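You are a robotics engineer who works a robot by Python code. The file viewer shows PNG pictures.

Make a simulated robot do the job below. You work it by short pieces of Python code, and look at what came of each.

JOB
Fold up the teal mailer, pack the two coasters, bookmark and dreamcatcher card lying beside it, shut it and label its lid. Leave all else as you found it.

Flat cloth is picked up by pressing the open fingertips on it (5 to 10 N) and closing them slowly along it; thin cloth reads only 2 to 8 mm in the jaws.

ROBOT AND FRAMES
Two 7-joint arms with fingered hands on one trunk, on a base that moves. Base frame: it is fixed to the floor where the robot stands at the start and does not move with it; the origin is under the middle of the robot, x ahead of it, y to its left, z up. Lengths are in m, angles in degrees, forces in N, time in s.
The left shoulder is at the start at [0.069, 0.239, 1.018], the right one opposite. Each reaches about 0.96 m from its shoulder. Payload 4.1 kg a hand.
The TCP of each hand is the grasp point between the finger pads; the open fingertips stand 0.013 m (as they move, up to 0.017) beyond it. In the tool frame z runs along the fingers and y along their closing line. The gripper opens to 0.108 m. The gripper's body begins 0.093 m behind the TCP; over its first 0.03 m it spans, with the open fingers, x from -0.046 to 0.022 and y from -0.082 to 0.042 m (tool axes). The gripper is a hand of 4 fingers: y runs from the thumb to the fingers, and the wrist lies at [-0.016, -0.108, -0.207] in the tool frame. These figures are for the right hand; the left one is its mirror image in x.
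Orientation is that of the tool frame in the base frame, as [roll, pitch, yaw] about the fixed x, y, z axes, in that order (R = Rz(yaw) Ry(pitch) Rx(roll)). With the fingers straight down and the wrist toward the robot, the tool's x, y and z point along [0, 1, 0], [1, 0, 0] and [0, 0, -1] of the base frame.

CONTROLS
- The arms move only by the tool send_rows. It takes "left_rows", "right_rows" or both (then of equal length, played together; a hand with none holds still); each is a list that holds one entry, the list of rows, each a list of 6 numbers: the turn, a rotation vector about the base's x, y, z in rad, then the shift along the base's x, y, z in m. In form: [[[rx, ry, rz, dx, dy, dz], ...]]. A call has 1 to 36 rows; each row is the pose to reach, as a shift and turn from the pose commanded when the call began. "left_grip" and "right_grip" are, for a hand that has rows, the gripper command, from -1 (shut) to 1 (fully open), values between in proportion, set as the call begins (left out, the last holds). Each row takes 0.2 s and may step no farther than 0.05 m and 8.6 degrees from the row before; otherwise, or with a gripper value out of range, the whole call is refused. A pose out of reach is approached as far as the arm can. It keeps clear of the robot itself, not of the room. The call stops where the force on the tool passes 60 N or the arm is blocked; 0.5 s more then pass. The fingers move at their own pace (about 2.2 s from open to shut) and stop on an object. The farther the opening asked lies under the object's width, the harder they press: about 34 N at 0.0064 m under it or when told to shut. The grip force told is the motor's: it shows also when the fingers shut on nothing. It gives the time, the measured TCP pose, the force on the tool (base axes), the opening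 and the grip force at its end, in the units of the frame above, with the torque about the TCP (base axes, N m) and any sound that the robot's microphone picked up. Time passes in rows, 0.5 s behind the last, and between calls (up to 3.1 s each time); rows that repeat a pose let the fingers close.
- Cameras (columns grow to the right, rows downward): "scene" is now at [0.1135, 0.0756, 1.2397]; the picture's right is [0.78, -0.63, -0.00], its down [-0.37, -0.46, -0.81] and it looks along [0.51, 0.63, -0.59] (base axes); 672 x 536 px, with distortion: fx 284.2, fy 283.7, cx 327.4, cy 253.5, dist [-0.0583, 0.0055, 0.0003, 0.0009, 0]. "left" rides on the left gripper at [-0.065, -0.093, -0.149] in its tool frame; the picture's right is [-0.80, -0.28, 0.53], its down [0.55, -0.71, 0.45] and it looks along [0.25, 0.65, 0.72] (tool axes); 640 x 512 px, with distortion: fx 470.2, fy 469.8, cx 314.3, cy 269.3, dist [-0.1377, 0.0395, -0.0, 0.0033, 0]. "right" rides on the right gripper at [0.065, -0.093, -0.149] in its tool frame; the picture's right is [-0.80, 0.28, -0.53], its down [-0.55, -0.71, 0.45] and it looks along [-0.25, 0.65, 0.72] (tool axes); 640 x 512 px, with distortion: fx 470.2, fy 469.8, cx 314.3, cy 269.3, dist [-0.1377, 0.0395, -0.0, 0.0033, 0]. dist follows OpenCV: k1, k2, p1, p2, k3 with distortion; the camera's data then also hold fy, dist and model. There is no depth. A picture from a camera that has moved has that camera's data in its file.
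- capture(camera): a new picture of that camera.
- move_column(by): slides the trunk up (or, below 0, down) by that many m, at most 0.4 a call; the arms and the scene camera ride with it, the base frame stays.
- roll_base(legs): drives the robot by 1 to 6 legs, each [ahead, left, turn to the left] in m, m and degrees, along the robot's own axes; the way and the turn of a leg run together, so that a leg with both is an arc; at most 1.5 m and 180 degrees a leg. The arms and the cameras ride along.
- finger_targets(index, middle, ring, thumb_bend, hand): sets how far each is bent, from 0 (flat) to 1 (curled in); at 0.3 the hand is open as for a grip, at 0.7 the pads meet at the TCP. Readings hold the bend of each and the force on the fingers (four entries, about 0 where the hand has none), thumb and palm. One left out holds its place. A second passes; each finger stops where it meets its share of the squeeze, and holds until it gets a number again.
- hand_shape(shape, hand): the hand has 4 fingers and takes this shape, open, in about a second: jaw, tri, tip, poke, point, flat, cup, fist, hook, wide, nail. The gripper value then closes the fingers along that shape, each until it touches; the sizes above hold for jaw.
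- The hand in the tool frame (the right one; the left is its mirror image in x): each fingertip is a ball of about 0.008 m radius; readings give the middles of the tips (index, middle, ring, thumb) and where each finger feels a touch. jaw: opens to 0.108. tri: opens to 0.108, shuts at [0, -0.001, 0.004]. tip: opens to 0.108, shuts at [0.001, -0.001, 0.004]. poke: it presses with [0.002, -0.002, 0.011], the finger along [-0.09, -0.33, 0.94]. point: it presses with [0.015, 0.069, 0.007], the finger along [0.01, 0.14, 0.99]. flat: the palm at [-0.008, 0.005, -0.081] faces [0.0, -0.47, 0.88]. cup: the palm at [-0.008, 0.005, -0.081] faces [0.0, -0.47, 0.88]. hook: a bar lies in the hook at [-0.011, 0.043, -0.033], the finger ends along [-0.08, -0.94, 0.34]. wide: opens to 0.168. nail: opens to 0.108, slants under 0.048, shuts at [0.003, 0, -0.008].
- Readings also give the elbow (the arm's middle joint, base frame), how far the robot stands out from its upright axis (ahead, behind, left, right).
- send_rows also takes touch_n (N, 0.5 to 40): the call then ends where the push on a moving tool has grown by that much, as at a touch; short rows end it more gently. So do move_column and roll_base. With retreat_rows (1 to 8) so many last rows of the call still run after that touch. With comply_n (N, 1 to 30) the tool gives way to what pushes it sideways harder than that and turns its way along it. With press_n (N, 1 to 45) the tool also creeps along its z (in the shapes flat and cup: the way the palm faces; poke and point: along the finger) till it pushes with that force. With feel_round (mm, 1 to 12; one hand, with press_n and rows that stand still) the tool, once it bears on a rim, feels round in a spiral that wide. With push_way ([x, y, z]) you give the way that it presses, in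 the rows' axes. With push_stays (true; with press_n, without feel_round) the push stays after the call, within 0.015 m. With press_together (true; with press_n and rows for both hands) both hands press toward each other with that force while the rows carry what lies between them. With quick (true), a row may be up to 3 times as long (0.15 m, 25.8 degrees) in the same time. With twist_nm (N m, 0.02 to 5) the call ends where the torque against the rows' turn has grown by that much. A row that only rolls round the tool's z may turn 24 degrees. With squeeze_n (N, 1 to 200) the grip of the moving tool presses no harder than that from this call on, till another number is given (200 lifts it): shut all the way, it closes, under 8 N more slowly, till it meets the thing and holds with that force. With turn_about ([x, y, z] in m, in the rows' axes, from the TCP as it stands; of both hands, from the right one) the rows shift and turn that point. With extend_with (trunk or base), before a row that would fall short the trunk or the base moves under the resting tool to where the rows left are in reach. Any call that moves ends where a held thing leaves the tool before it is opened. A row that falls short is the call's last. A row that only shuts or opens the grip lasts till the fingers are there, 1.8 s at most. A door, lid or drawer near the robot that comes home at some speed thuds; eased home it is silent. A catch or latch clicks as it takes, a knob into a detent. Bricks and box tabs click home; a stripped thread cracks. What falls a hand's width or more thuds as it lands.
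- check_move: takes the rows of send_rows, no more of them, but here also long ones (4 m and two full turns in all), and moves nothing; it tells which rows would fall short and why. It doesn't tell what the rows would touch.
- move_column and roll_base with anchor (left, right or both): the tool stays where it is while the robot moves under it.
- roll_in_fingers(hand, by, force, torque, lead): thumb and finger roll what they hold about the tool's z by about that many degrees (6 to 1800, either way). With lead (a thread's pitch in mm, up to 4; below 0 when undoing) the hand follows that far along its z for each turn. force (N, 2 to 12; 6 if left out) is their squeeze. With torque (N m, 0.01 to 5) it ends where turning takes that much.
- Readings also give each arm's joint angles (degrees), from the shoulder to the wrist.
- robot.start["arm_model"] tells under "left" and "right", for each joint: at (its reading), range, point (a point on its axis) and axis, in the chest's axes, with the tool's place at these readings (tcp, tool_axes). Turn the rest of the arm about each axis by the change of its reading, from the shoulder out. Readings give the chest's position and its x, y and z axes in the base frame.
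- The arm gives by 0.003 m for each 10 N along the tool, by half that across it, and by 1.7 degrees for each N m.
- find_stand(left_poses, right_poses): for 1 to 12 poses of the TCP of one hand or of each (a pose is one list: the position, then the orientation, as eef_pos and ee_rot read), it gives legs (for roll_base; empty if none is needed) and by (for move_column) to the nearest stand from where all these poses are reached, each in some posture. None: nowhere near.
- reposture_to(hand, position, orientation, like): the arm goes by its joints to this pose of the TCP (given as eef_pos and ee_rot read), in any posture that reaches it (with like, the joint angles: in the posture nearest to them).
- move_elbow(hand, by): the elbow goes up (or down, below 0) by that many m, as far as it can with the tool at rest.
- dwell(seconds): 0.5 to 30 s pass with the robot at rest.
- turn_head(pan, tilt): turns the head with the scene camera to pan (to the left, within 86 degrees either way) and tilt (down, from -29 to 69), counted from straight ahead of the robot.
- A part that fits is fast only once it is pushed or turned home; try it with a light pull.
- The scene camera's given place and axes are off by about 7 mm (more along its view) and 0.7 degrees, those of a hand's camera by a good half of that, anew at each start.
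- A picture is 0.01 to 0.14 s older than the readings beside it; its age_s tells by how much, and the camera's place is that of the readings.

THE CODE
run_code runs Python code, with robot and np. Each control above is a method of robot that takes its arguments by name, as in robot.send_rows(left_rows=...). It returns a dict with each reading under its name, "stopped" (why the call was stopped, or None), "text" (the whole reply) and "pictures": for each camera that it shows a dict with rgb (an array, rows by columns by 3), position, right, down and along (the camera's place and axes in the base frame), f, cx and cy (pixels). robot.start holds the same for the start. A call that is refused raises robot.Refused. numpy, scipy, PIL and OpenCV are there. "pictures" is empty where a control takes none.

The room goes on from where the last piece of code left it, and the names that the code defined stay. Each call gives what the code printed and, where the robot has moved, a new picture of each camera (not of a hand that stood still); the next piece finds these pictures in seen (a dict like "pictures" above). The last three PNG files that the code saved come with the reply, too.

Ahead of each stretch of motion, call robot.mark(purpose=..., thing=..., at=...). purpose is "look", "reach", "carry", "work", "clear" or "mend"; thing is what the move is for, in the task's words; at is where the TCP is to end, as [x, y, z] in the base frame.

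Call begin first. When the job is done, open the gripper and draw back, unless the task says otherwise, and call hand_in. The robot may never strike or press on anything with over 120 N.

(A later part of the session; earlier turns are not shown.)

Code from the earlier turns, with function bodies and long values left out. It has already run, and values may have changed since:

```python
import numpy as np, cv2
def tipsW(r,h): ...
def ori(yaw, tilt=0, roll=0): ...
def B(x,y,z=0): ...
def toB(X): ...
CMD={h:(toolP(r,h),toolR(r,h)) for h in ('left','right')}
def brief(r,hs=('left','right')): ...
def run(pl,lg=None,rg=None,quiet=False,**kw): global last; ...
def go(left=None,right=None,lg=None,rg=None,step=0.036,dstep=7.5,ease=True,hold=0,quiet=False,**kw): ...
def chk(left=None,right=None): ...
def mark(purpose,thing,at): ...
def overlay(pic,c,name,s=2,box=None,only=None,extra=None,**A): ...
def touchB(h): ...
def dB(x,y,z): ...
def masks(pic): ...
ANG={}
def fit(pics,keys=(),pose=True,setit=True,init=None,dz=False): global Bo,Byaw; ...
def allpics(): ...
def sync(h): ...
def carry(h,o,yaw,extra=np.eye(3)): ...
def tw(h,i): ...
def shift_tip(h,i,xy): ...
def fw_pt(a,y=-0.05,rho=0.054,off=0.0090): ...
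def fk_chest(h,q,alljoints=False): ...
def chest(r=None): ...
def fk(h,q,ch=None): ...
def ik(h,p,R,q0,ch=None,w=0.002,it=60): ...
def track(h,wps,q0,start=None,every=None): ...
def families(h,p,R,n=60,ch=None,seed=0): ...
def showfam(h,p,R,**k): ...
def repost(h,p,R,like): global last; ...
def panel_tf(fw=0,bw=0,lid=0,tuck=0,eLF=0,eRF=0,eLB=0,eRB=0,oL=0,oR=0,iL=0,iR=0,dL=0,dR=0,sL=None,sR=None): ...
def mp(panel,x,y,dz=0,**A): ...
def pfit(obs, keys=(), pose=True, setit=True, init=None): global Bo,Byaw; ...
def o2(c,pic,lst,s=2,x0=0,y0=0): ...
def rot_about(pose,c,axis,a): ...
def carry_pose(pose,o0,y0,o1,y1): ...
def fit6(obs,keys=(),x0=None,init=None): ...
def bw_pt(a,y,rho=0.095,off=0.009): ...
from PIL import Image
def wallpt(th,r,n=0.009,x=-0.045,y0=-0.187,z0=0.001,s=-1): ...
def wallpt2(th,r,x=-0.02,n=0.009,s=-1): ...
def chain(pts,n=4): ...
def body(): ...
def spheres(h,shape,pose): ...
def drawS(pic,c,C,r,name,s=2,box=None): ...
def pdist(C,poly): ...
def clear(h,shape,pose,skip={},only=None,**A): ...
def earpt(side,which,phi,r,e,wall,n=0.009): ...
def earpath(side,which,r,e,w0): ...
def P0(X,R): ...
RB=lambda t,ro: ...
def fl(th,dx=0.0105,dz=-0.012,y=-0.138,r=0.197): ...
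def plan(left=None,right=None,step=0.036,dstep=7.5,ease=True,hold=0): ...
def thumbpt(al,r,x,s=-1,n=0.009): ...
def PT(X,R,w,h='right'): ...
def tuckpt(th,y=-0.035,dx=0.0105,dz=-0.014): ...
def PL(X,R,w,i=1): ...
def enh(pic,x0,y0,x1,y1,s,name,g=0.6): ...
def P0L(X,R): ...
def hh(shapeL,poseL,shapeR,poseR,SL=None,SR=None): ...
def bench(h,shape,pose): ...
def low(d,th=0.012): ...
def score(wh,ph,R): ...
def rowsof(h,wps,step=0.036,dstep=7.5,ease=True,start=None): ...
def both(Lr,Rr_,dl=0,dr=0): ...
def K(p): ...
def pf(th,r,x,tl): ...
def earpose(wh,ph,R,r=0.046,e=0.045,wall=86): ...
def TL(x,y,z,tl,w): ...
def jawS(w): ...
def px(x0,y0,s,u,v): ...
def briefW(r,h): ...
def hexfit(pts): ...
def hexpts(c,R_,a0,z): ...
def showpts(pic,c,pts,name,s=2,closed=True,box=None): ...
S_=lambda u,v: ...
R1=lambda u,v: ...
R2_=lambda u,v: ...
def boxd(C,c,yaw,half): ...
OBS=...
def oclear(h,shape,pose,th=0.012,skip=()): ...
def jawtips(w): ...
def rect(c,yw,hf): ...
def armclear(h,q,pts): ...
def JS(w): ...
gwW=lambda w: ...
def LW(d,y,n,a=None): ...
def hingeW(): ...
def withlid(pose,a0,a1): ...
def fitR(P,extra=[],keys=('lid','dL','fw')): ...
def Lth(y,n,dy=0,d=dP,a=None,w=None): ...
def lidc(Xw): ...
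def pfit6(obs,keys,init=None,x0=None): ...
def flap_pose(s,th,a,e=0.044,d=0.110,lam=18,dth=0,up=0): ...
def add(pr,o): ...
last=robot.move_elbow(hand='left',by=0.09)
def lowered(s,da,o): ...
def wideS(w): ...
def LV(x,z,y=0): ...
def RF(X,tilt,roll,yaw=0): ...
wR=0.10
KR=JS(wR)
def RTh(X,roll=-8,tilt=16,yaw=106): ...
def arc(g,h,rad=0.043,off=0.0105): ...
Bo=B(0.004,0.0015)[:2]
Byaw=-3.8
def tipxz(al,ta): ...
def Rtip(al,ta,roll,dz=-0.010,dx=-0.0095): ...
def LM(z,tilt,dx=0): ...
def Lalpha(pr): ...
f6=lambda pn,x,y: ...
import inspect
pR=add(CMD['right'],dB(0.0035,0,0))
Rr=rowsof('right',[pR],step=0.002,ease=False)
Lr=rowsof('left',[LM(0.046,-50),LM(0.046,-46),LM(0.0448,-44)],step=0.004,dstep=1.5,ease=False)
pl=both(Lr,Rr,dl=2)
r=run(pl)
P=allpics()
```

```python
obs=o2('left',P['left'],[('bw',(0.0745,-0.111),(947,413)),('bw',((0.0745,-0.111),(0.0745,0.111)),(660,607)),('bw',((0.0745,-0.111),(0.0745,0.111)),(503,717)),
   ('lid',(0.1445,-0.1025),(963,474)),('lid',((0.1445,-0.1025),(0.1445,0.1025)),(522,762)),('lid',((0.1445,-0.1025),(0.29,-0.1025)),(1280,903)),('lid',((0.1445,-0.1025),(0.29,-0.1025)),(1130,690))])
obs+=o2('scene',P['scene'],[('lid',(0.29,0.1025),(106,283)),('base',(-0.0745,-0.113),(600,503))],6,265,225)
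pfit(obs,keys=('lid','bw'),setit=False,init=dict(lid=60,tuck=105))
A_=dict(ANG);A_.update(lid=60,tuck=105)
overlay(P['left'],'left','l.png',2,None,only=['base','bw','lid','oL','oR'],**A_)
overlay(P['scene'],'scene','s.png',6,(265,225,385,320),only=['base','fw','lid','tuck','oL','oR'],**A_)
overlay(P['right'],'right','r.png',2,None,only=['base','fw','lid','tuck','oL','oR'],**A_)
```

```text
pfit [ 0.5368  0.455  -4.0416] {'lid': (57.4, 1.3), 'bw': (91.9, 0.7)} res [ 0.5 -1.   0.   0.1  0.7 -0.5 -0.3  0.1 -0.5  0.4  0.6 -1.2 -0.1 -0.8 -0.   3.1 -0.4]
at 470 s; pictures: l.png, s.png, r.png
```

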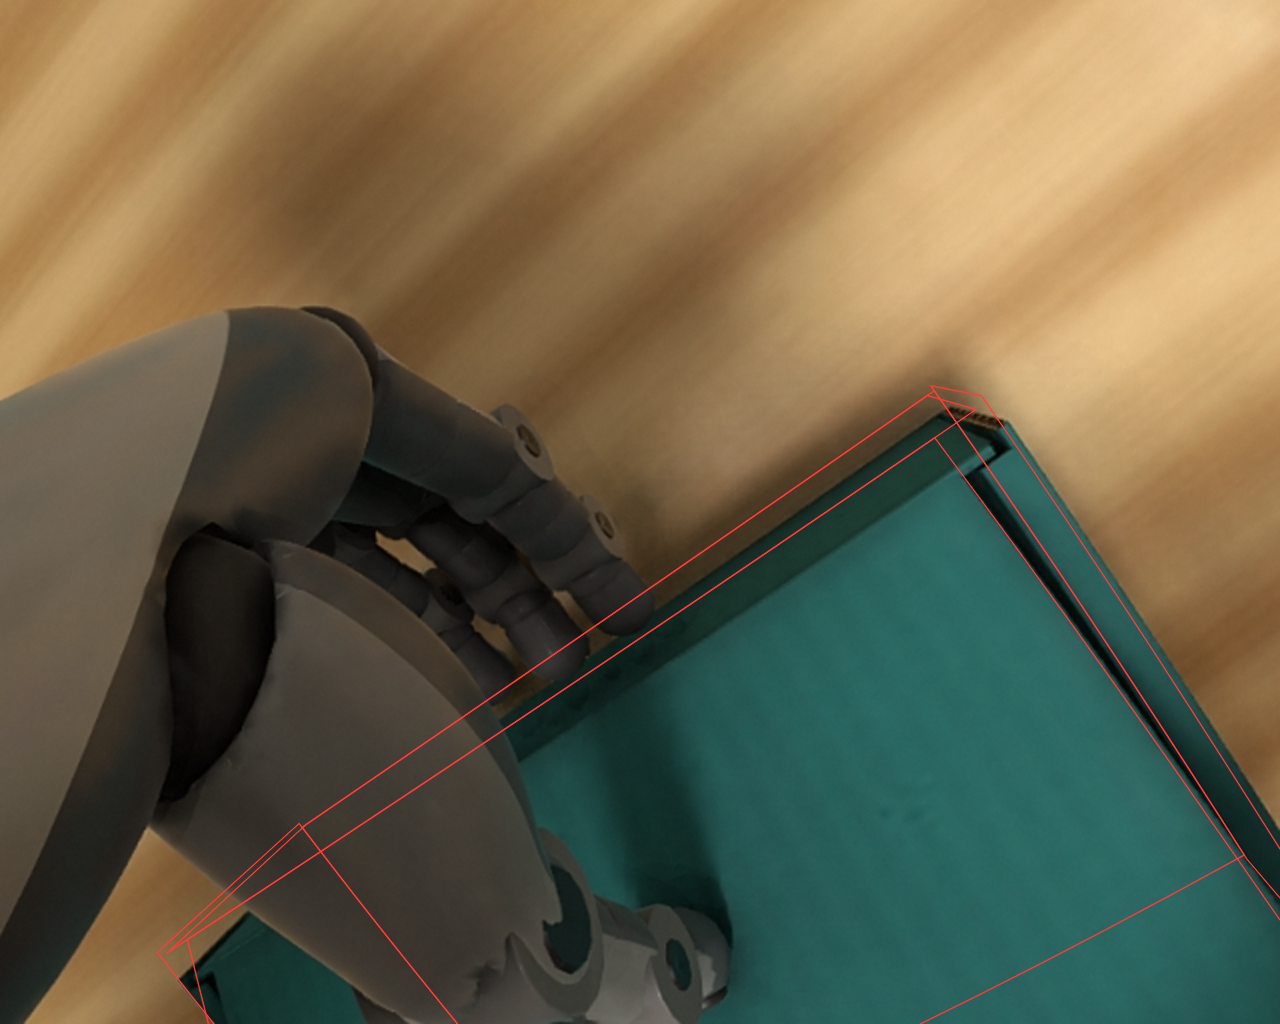

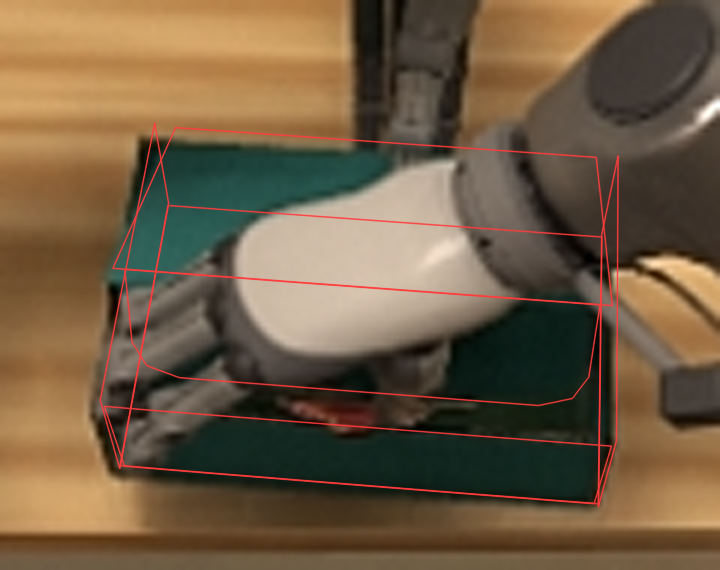

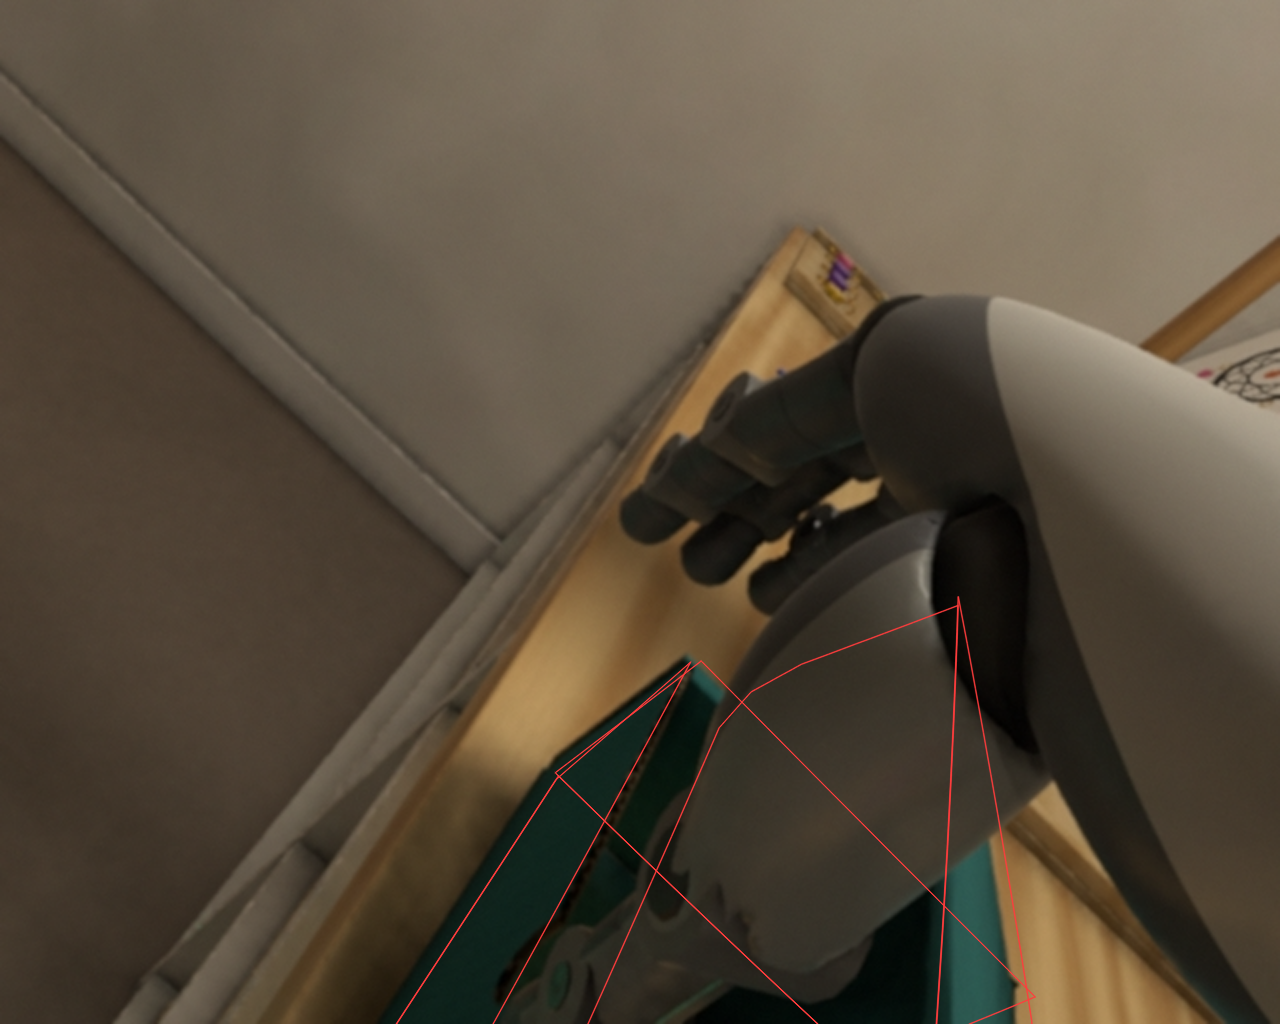

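```python
Bo_old=Bo.copy()
Lr=rowsof('left',[add(CMD['left'],dB(-0.001,0,-0.012))],step=0.002,ease=False)
Rr=rowsof('right',[add(CMD['right'],dB(-0.008,0,0))],step=0.0014,ease=False)
print(len(Lr),len(Rr))
mark('work','tuck flap into the mailer',Lr[-1][0])
r=run(both(Lr,Rr))
print(touchB('left'),touchB('right'),r.get('heard'))
P=allpics()
enh(P['scene'],235,180,425,345,6,'s.png')
enh(P['right'],150,300,600,512,3,'r.png')
```

```text
7 6
t 471.5 stopped: None
left B [ 0.0622 -0.0214  0.0648] F_B [-0.8  0.8  6.2] w 0.0544 gf 0.0 ff [0.2, 0.0, 0.0, 0.1, 6.0, 0.0] err [ 0.4 -2.2  3.5] 0.7
   tipsB [[0.0838, -0.0291, 0.0361], [0.0844, -0.0124, 0.0373], [0.0873, 0.0056, 0.0393], [0.0351, -0.0184, 0.0878]] q [79.9, 14.5, -104.5, 65.6, 100.8, -60.7, 58.6]
right B [-0.1003  0.0325  0.1   ] F_B [-0.8 -0.2  0.5] w 0.0973 gf 0.0 ff [0.0, 0.0, 0.0, 0.0, 0.2, 0.0] err [-1.1 -0.8 -0.6] 0.3
   tipsB [[-0.1246, 0.0828, 0.1114], [-0.1075, 0.0898, 0.1129], [-0.0906, 0.0942, 0.1167], [-0.0766, -0.0188, 0.0828]] q [65.9, 39.4, -108.7, 100.2, -22.5, 9.3, 72.1]
  * left_touch [None, None, None, [0.0031, -0.0322, 0.0074]]
  * right_touch [None, None, None, [-0.0149, -0.0615, 0.0041]]
  * left joints allow a turn about the tool's z of [60.0, -50.0]
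  * right joints allow a turn about the tool's z of [160.0, -30.0]
  * stops so far 2, the hardest at 64 N
[None, None, None, [0.0341, -0.018, 0.0822]] [None, None, None, [-0.0689, -0.0189, 0.0803]] None
at 472 s; pictures: scene, right, left, s.png, r.png
```

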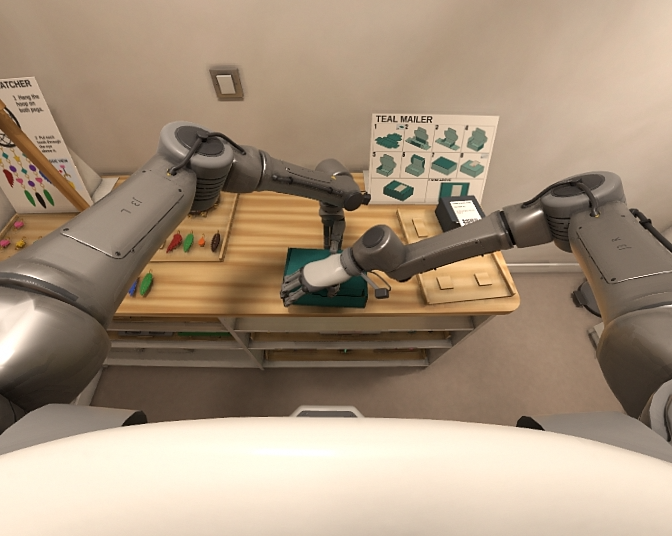

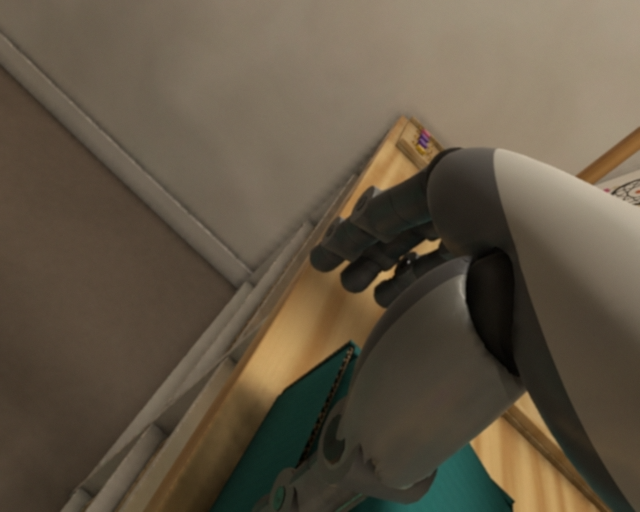

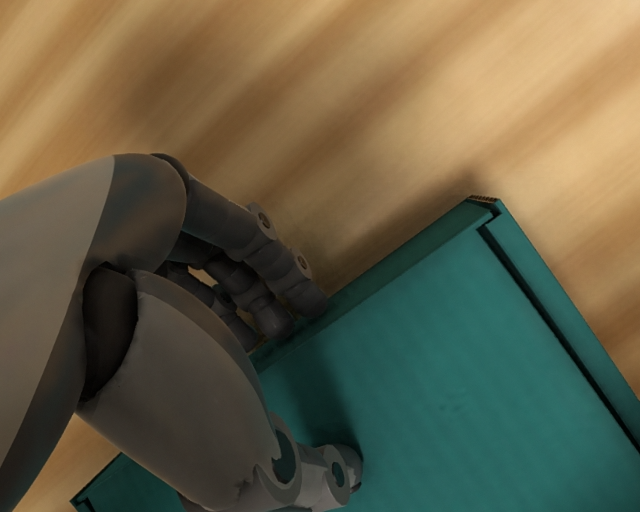

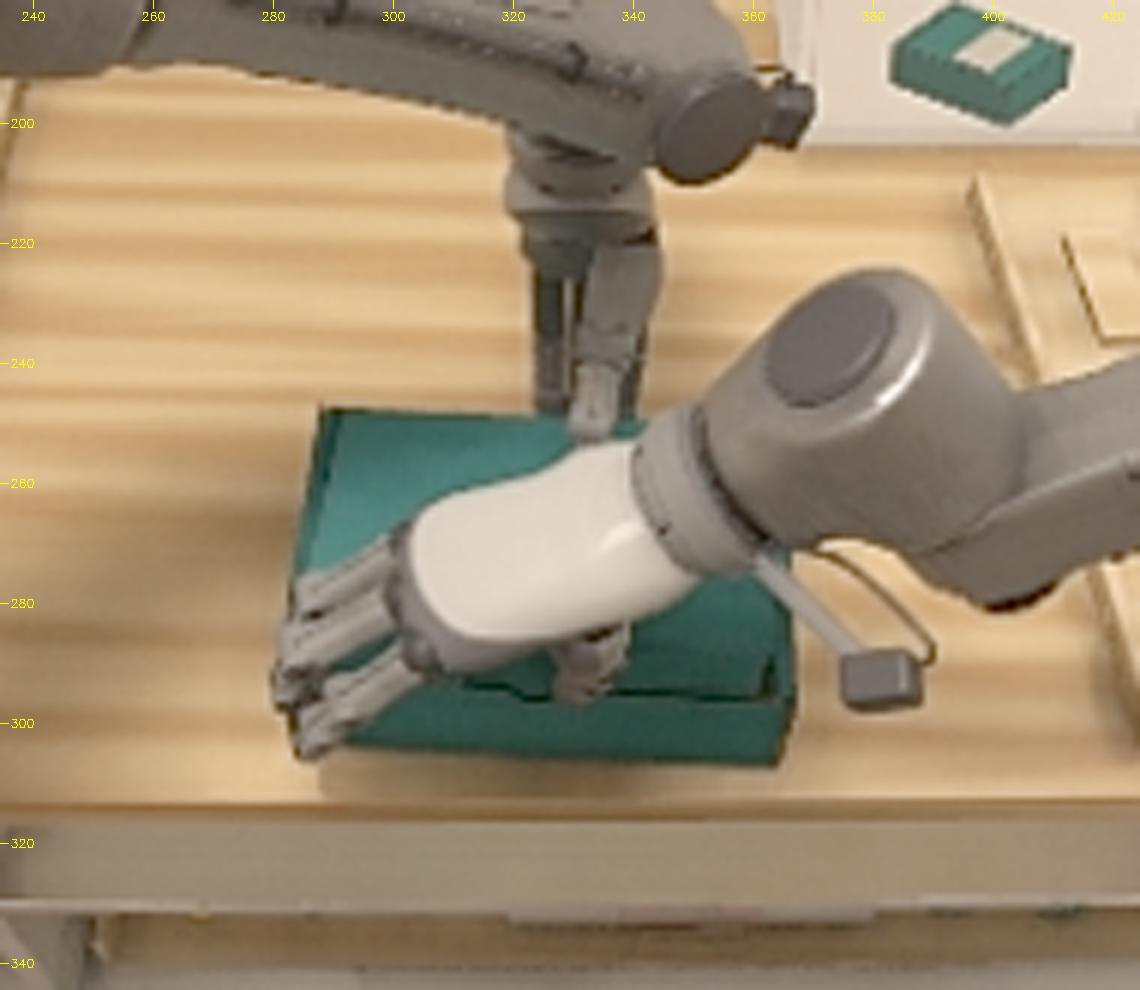

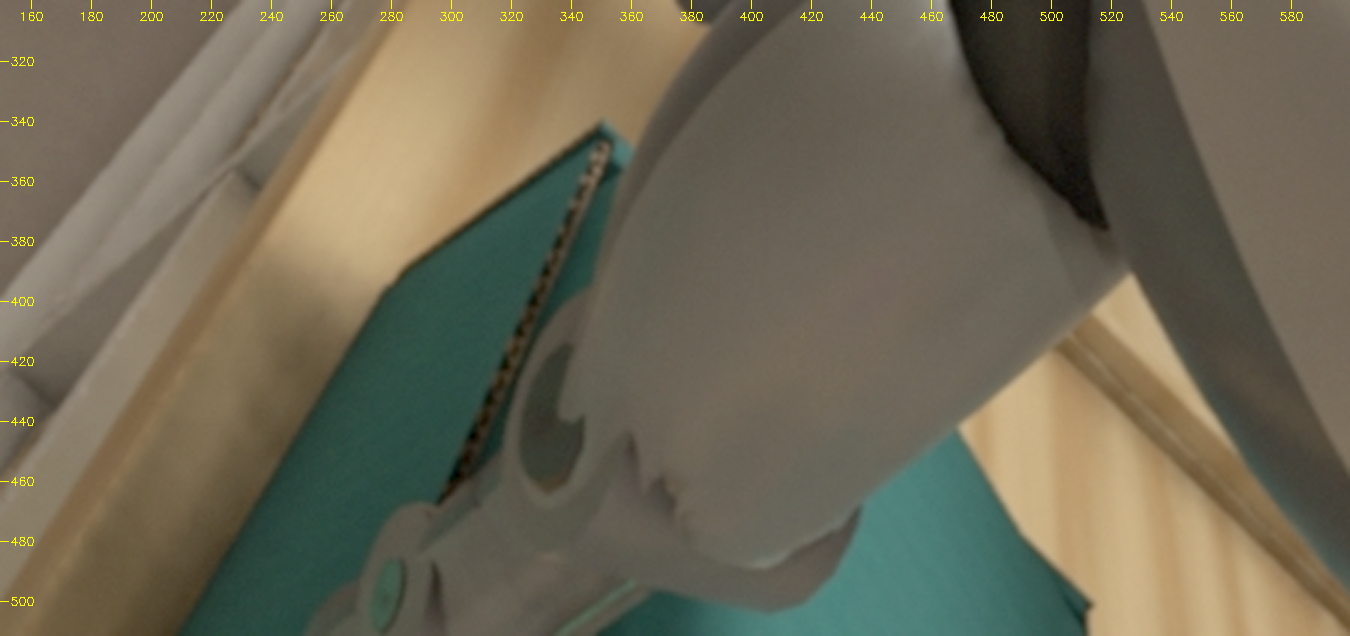

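```python
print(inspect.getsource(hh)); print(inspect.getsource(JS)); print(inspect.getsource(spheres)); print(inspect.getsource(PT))
obs=o2('left',P['left'],[('bw',(0.0745,-0.111),(468,200)),('lid',(0.1445,-0.1025),(479,230)),('lid',((0.1445,-0.1025),(0.1445,0.1025)),(260,373)),('lid',((0.1445,-0.1025),(0.29,-0.1025)),(640,455))],1)
obs+=o2('right',P['right'],[('base',(-0.0745,0.113),(400,272)),('fw',(-0.1435,0.111),(604,140))],3,150,300)
pfit(obs,keys=('lid','bw','fw'),setit=False,init=dict(lid=76,tuck=105))
print(toB(CMD['right'][0]+CMD['right'][1]@jawtips(wR,'right')[3]) if 'jawtips' in globals() else '')
print(KR)
```

```text
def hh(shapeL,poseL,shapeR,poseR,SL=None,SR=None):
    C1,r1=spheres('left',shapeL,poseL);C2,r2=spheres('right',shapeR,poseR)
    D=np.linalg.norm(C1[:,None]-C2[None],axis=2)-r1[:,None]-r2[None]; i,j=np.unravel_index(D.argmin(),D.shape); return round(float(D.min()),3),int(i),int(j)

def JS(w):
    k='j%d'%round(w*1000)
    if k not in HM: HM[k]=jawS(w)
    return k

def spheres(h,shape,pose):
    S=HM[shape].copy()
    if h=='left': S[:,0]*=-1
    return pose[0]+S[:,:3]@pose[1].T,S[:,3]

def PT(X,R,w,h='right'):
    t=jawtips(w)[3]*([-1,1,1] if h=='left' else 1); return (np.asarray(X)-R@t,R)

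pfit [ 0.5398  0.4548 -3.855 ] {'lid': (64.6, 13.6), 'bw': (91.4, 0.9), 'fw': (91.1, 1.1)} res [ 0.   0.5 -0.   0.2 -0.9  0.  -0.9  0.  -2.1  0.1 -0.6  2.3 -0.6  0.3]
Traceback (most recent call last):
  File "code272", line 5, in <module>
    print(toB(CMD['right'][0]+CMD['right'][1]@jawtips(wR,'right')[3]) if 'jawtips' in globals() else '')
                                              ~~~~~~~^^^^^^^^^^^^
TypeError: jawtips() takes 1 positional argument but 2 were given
at 472 s; pictures: none, as the robot has not moved
```

```python
Bo=np.array([0.5395,0.4548]);Byaw=-3.9
ANG.update(lid=77,tuck=100,fw=90)
Rc=CMD['right'][1]
thB=lambda p:toB(p[0]+p[1]@jawtips(wR)[3])
print(thB(CMD['right']), toB(tipsW(last,'right')[3]), toB(tipsW(last,'left')).round(4))
RT2=lambda x,y,z:PT(B(x,y,z),Rc,wR,'right')
wpsR=[RT2(-0.088,-0.016,0.088),RT2(-0.086,-0.014,0.103),RT2(-0.070,-0.010,0.106),RT2(-0.056,-0.008,0.099)]
Rr=rowsof('right',wpsR,step=0.009)
Lr=rowsof('left',[add(CMD['left'],dB(-0.001,0,-0.006))],step=0.002,ease=False)
for p in Rr: print(thB(p).round(4),clear('right',KR,p,only=['lid','tuck','fw','oL'],lid=84,tuck=95),hh(JS(0.056),Lr[-1],KR,p))
print(clear('left',JS(0.056),Lr[-1],only=['lid','bw'],lid=84))
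print(chk(right=Rr))
```

```text
[-0.0742 -0.0144  0.0842] [-0.0735 -0.0172  0.0828] [[ 0.0868 -0.0285  0.0361]
 [ 0.0875 -0.0118  0.0373]
 [ 0.0905  0.0062  0.0393]
 [ 0.0382 -0.0175  0.0878]]
[-0.0805 -0.0152  0.0847] {'fw': (0.0064, 36), 'lid': (0.0015, 36), 'tuck': (0.0012, 36), 'oL': (0.0436, 24)} (0.096, 70, 69)
[-0.0879 -0.016   0.0876] {'fw': (0.0127, 36), 'lid': (0.0087, 36), 'tuck': (0.0087, 36), 'oL': (0.0489, 24)} (0.104, 70, 69)
[-0.0874 -0.0153  0.0959] {'fw': (0.0195, 36), 'lid': (0.0105, 36), 'tuck': (0.0105, 36), 'oL': (0.0558, 24)} (0.106, 70, 69)
[-0.0855 -0.0137  0.1034] {'fw': (0.0257, 36), 'lid': (0.0137, 36), 'tuck': (0.0137, 36), 'oL': (0.0617, 24)} (0.107, 70, 69)
[-0.0772 -0.0115  0.1055] {'fw': (0.0261, 36), 'lid': (0.011, 36), 'tuck': (0.011, 36), 'oL': (0.0612, 24)} (0.099, 70, 69)
[-0.0678 -0.0096  0.1058] {'fw': (0.0269, 36), 'lid': (0.0102, 36), 'tuck': (0.0102, 36), 'oL': (0.059, 12)} (0.091, 70, 69)
[-0.0598 -0.0084  0.1021] {'fw': (0.0258, 36), 'lid': (0.0074, 36), 'tuck': (0.0095, 36), 'oL': (0.0532, 12)} (0.082, 70, 69)
[-0.056 -0.008  0.099] {'fw': (0.025, 36), 'lid': (0.0047, 36), 'tuck': (0.0098, 36), 'oL': (0.0496, 12)} (0.077, 70, 69)
{'bw': (0.0029, 0), 'lid': (-0.0072, 36)}
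every row is in reach
right fingertips at the last pose, as now bent (base frame): [[0.198, 0.68, 0.926], [0.213, 0.692, 0.928], [0.228, 0.701, 0.932], [0.275, 0.598, 0.898]]
None
at 472 s; pictures: scene
```

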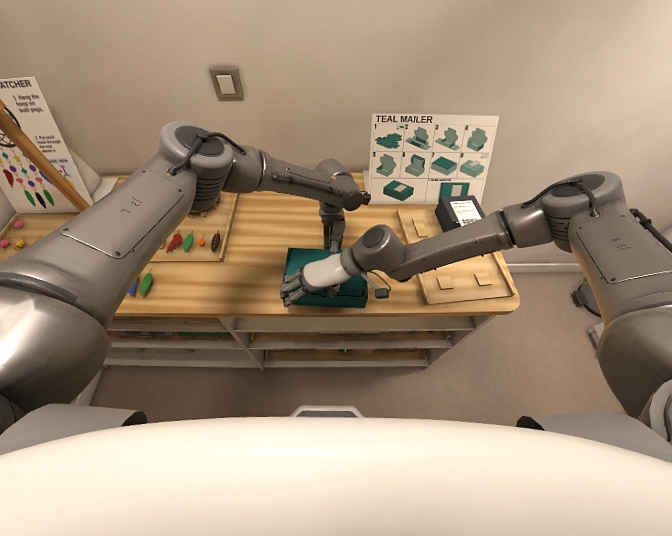

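```python
mark('work','mailer lid',RT2(-0.056,-0.008,0.08)[0])
r=run(both(Lr,Rr,dl=1))
print(touchB('left'),touchB('right'),r.get('heard'))
r=go(right=[RT2(-0.056,-0.008,0.074)],step=0.004,ease=False,touch_n=14)
brief(r,('left',))
print(touchB('left'),touchB('right'),r.get('heard'))
P=allpics()
enh(P['scene'],235,180,425,345,6,'s.png')
enh(P['right'],150,300,600,512,3,'r.png')
```

```text
t 473.4 stopped: None
left B [ 0.0646 -0.0209  0.0589] F_B [ 1.  -1.7  7.7] w 0.0551 gf 0.0 ff [0.1, 0.2, 0.1, 0.1, 7.8, 0.0] err [ 0.7 -2.6  3.6] 0.7
   tipsB [[0.0878, -0.0299, 0.0308], [0.0869, -0.0121, 0.0314], [0.0899, 0.006, 0.0334], [0.0368, -0.0179, 0.0824]] q [79.3, 14.2, -104.5, 64.9, 100.5, -60.5, 58.4]
right B [-0.0794  0.0405  0.1156] F_B [-0.3  0.2 -1.1] w 0.0985 gf 0.1 ff [0.0, 0.0, 0.1, 0.0, 0.0, 0.0] err [-1.7 -0.9  0.2] 0.1
   tipsB [[-0.1036, 0.0909, 0.1271], [-0.0865, 0.0978, 0.1286], [-0.0695, 0.1021, 0.1323], [-0.0558, -0.0109, 0.0983]] q [68.3, 39.0, -108.4, 98.7, -20.6, 11.5, 72.6]
  * left_touch [None, None, None, [0.0031, -0.0313, 0.0084]]
  * left joints allow a turn about the tool's z of [60.0, -40.0]
  * right joints allow a turn about the tool's z of [170.0, -20.0]
  * stops so far 2, the hardest at 64 N
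[None, None, None, [0.0365, -0.0174, 0.0749]] [] None
t 475.3 stopped: None
right B [-0.0781  0.0422  0.0935] F_B [-1.3 -0.9  9.2] w 0.1011 gf 0.0 ff [0.1, 0.1, 0.0, 0.0, 9.1, 0.0] err [-0.3  0.7  3.1] 0.8
   tipsB [[-0.1022, 0.0927, 0.1042], [-0.0851, 0.0997, 0.1058], [-0.0682, 0.104, 0.1096], [-0.0559, -0.0077, 0.0759]] q [66.4, 37.5, -108.6, 96.2, -20.8, 11.4, 71.2]
  * left_touch [[-0.0086, 0.0313, 0.0091], None, None, [0.0028, -0.0278, 0.0081]]
  * right_touch [None, None, None, [-0.0037, -0.0665, 0.0089]]
  * right joints allow a turn about the tool's z of [170.0, -20.0]
  * stops so far 2, the hardest at 64 N
t 475.3 stopped: None
left B [ 0.0643 -0.0186  0.0551] F_B [ 1.  -0.1  2.6] w 0.0541 gf 0.0 ff [0.9, 0.1, 0.0, 0.1, 1.4, 0.0] err [ 0.6 -0.3 -0.2] 0.4
   tipsB [[0.0865, -0.0273, 0.0265], [0.0868, -0.0102, 0.026], [0.0898, 0.0082, 0.0298], [0.0381, -0.0147, 0.0771]] q [79.1, 14.2, -104.8, 65.3, 100.0, -60.0, 58.8]
  * left_touch [[-0.0086, 0.0313, 0.0091], None, None, [0.0028, -0.0278, 0.0081]]
  * right_touch [None, None, None, [-0.0037, -0.0665, 0.0089]]
  * right joints allow a turn about the tool's z of [170.0, -20.0]
  * stops so far 2, the hardest at 64 N
[[0.0802, -0.0275, 0.0267], None, None, [0.0388, -0.0154, 0.0687]] [None, None, None, [-0.0562, -0.0159, 0.0678]] None
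at 475 s; pictures: scene, right, left, s.png, r.png
```

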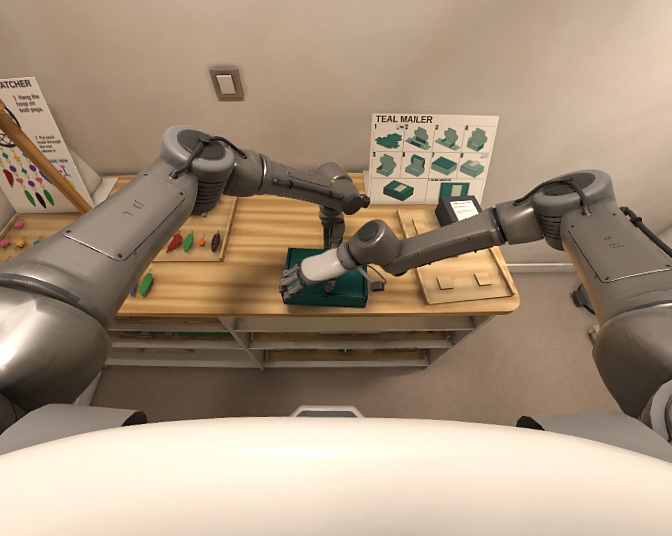

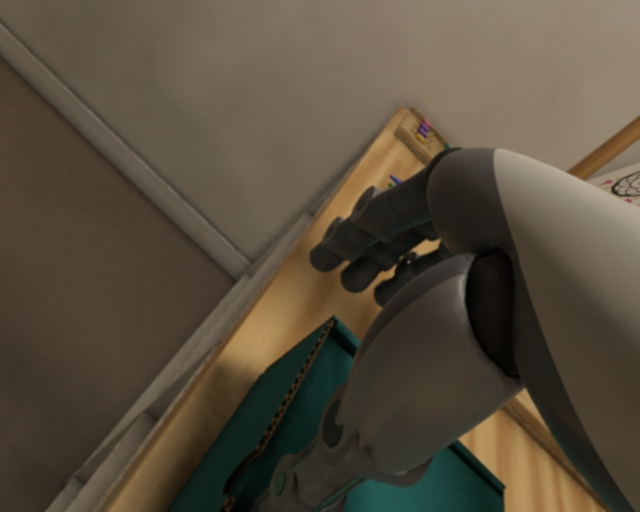

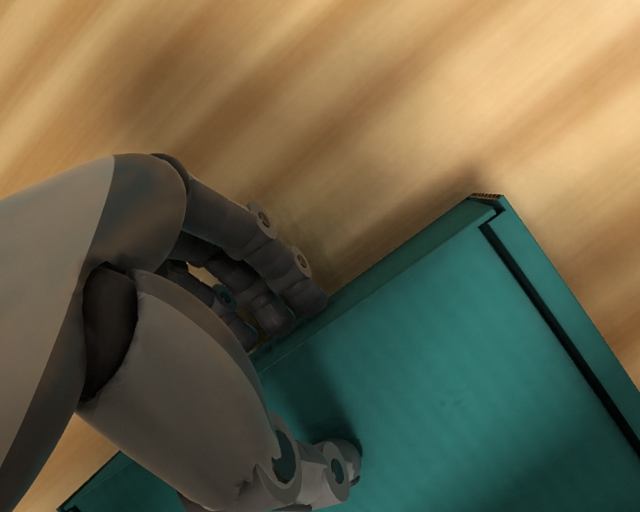

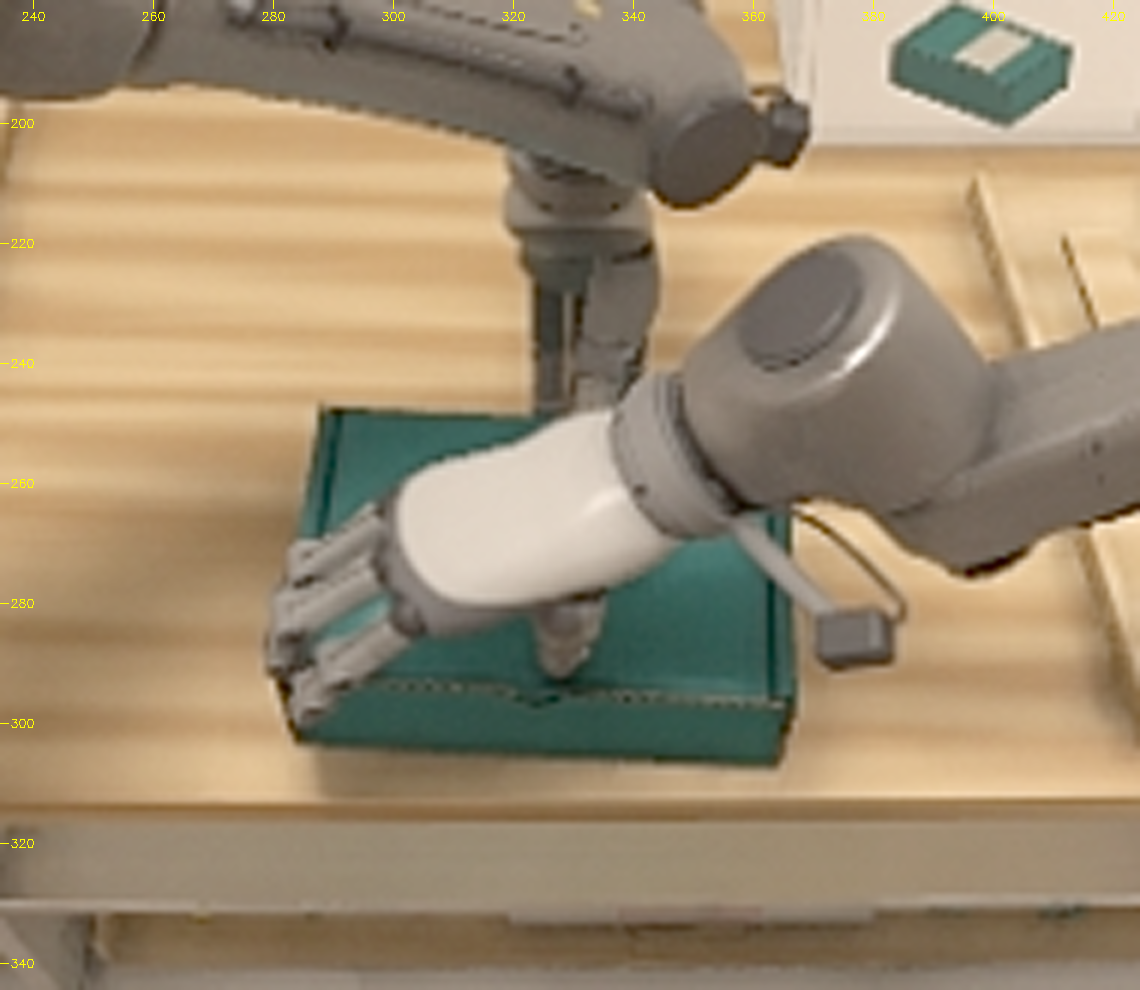

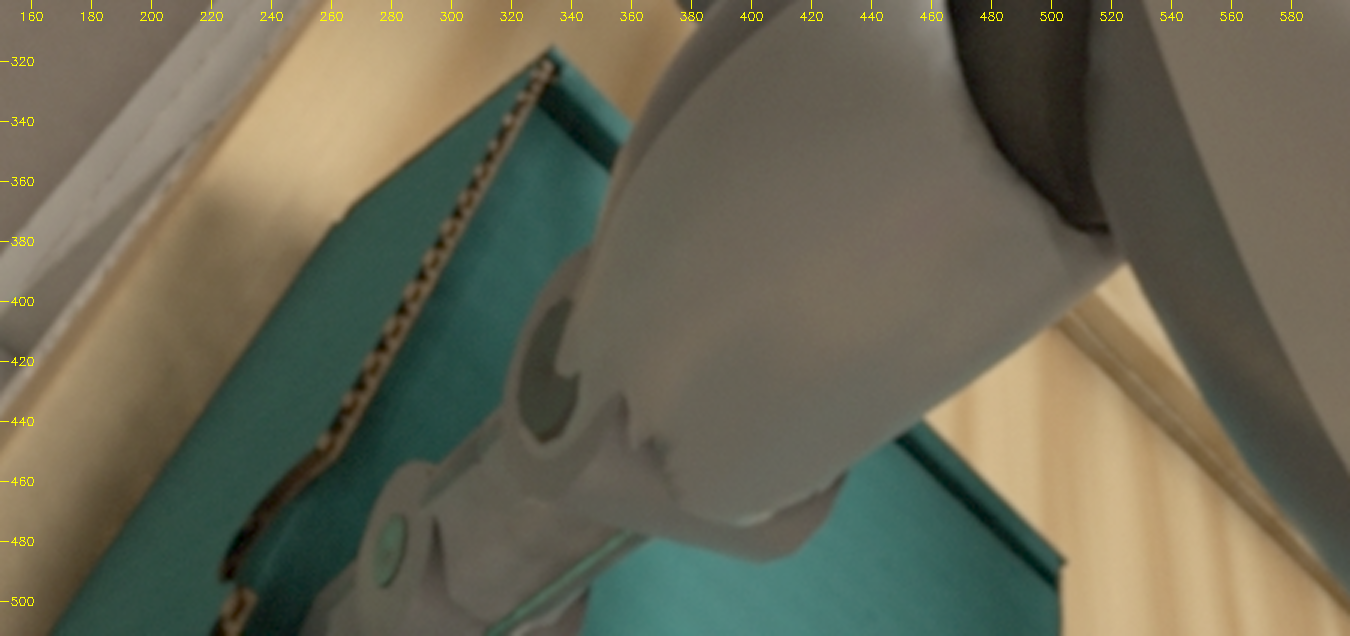

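```python
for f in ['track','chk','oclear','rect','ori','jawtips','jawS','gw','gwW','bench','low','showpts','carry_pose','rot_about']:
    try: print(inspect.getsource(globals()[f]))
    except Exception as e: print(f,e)
print({k:v for k,v in OBS.items()})
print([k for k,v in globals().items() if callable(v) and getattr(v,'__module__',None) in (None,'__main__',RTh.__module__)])
enh(P['scene'],365,108,500,235,8,'s.png',g=1)
```

```text
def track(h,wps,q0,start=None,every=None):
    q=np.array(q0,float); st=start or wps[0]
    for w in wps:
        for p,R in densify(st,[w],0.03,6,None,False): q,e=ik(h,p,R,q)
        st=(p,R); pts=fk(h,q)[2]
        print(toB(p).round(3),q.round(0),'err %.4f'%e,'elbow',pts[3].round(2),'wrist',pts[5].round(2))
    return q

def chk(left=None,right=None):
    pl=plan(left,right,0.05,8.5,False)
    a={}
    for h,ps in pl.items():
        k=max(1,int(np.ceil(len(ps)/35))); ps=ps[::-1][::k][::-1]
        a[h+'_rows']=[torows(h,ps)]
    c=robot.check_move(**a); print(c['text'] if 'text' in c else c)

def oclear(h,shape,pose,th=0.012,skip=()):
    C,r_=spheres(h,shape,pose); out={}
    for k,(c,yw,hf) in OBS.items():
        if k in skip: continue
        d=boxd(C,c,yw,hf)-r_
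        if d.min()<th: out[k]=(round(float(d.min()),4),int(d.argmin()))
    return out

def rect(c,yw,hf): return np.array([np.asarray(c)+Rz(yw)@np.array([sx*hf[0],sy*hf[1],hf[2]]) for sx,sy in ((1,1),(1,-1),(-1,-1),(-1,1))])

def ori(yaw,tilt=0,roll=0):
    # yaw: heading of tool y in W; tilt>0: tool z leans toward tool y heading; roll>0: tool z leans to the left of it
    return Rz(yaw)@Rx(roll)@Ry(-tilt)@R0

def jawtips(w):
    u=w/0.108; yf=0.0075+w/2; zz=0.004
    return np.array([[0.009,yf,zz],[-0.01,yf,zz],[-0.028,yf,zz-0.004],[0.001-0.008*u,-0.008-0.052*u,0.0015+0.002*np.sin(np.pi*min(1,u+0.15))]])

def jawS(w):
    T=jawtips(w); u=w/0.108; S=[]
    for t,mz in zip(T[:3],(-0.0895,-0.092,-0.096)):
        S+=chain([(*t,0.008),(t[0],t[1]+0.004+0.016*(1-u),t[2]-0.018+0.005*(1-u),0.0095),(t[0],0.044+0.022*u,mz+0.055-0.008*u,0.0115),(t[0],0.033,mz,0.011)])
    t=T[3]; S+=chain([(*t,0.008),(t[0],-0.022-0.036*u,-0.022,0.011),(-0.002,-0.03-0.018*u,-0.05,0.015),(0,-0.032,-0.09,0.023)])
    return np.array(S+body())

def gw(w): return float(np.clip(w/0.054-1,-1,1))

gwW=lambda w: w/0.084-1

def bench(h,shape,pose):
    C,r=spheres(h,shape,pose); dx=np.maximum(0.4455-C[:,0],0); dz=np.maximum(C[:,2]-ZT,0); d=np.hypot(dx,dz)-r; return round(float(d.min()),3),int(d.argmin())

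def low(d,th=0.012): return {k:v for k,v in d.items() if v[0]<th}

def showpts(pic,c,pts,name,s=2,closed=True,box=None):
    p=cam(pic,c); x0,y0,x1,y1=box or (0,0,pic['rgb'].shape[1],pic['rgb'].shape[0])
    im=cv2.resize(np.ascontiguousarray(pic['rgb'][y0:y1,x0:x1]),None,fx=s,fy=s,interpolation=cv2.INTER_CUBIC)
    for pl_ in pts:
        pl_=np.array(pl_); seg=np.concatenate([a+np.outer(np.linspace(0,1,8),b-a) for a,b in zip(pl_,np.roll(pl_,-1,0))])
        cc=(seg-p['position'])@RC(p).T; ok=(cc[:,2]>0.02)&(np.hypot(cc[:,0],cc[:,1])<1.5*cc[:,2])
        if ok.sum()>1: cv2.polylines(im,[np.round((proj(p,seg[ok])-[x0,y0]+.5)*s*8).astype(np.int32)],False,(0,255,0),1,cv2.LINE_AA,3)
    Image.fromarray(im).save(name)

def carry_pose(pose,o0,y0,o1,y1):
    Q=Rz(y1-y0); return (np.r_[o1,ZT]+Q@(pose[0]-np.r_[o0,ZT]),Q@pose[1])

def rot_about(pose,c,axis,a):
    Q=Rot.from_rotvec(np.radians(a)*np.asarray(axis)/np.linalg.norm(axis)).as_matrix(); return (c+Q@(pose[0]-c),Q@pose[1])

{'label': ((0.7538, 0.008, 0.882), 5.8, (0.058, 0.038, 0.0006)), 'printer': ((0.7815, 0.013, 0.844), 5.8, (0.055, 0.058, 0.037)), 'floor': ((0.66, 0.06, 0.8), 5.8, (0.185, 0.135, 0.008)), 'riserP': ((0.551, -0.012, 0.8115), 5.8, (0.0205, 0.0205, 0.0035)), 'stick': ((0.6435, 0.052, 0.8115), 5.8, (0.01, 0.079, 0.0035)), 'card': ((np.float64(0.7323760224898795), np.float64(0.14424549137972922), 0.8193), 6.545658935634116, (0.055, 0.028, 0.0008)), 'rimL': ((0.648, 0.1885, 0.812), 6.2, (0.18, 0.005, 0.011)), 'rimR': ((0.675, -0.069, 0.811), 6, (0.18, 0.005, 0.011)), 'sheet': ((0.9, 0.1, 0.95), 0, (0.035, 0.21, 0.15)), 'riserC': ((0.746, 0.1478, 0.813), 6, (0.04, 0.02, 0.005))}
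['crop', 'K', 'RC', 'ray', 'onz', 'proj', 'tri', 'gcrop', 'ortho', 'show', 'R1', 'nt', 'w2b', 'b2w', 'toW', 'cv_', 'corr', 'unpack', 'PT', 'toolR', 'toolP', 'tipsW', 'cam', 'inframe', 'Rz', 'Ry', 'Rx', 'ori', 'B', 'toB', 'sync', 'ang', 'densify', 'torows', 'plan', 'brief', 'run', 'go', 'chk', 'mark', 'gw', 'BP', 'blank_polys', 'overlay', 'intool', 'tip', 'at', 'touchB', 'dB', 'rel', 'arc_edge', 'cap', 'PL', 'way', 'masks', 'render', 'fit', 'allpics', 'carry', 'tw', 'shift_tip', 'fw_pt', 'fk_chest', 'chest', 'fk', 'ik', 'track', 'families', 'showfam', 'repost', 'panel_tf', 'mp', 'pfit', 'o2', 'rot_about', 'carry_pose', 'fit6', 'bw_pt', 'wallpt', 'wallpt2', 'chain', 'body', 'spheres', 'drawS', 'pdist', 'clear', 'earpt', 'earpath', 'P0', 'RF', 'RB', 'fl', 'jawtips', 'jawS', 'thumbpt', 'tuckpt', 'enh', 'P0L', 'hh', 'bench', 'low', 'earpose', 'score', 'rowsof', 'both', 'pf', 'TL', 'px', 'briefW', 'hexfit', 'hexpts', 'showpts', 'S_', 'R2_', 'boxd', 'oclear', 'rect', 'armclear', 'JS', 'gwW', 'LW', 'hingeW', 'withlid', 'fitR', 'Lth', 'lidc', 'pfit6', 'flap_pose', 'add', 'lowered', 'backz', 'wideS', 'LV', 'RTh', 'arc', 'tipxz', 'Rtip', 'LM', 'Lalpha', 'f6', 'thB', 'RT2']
at 475 s; pictures: s.png
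```

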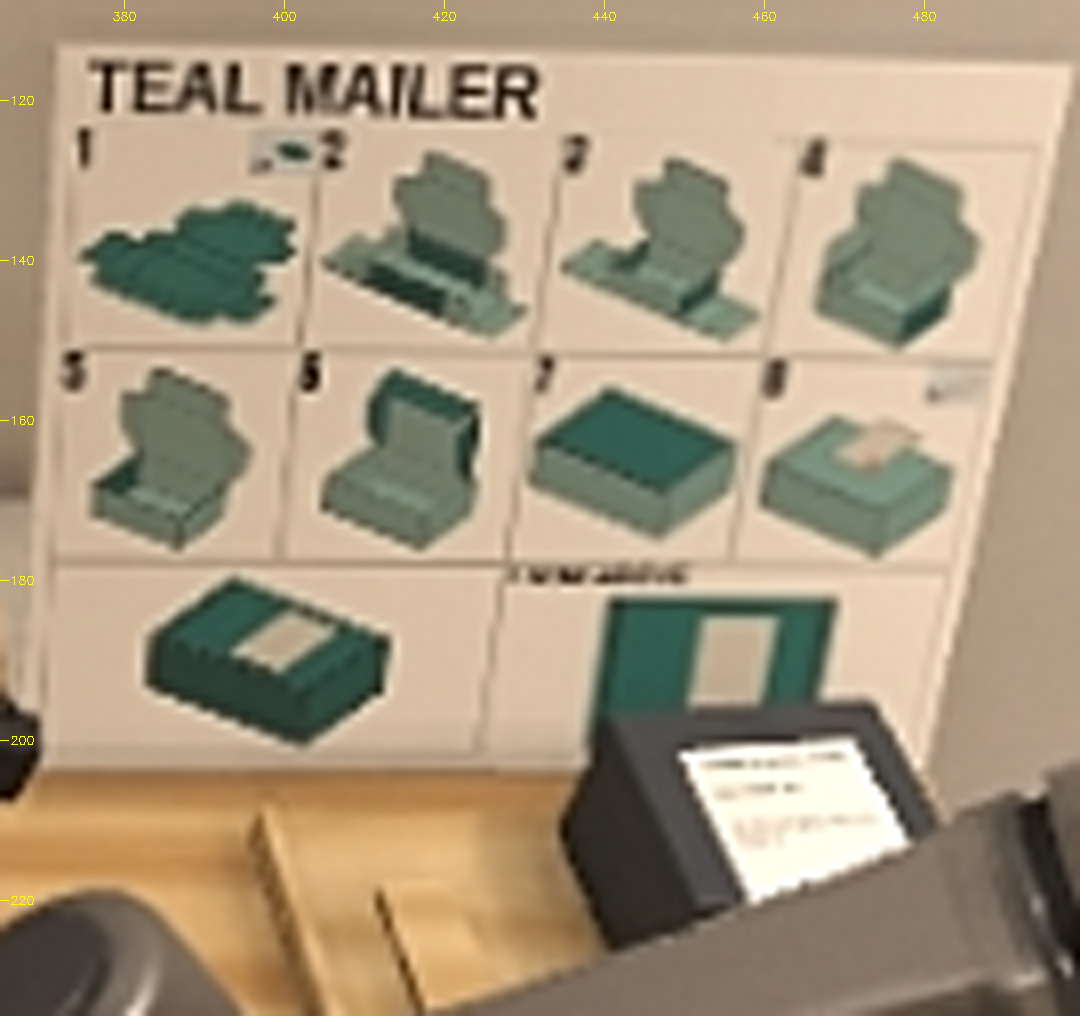

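```python
def Rtop(psi,phi):  # thumb on top, z heading psi, pitched down by phi
    return ori(psi+180,-(90-phi),0)
def Rbel(psi,phi): return ori(psi,90-phi,0)
print(Rtop(0,0).round(2),Rbel(0,0).round(2))
```

```text
[[-0. -0.  1.]
 [-1.  0. -0.]
 [ 0. -1. -0.]] [[ 0.  0.  1.]
 [ 1.  0.  0.]
 [ 0.  1. -0.]]
at 475 s; pictures: none, as the robot has not moved
```

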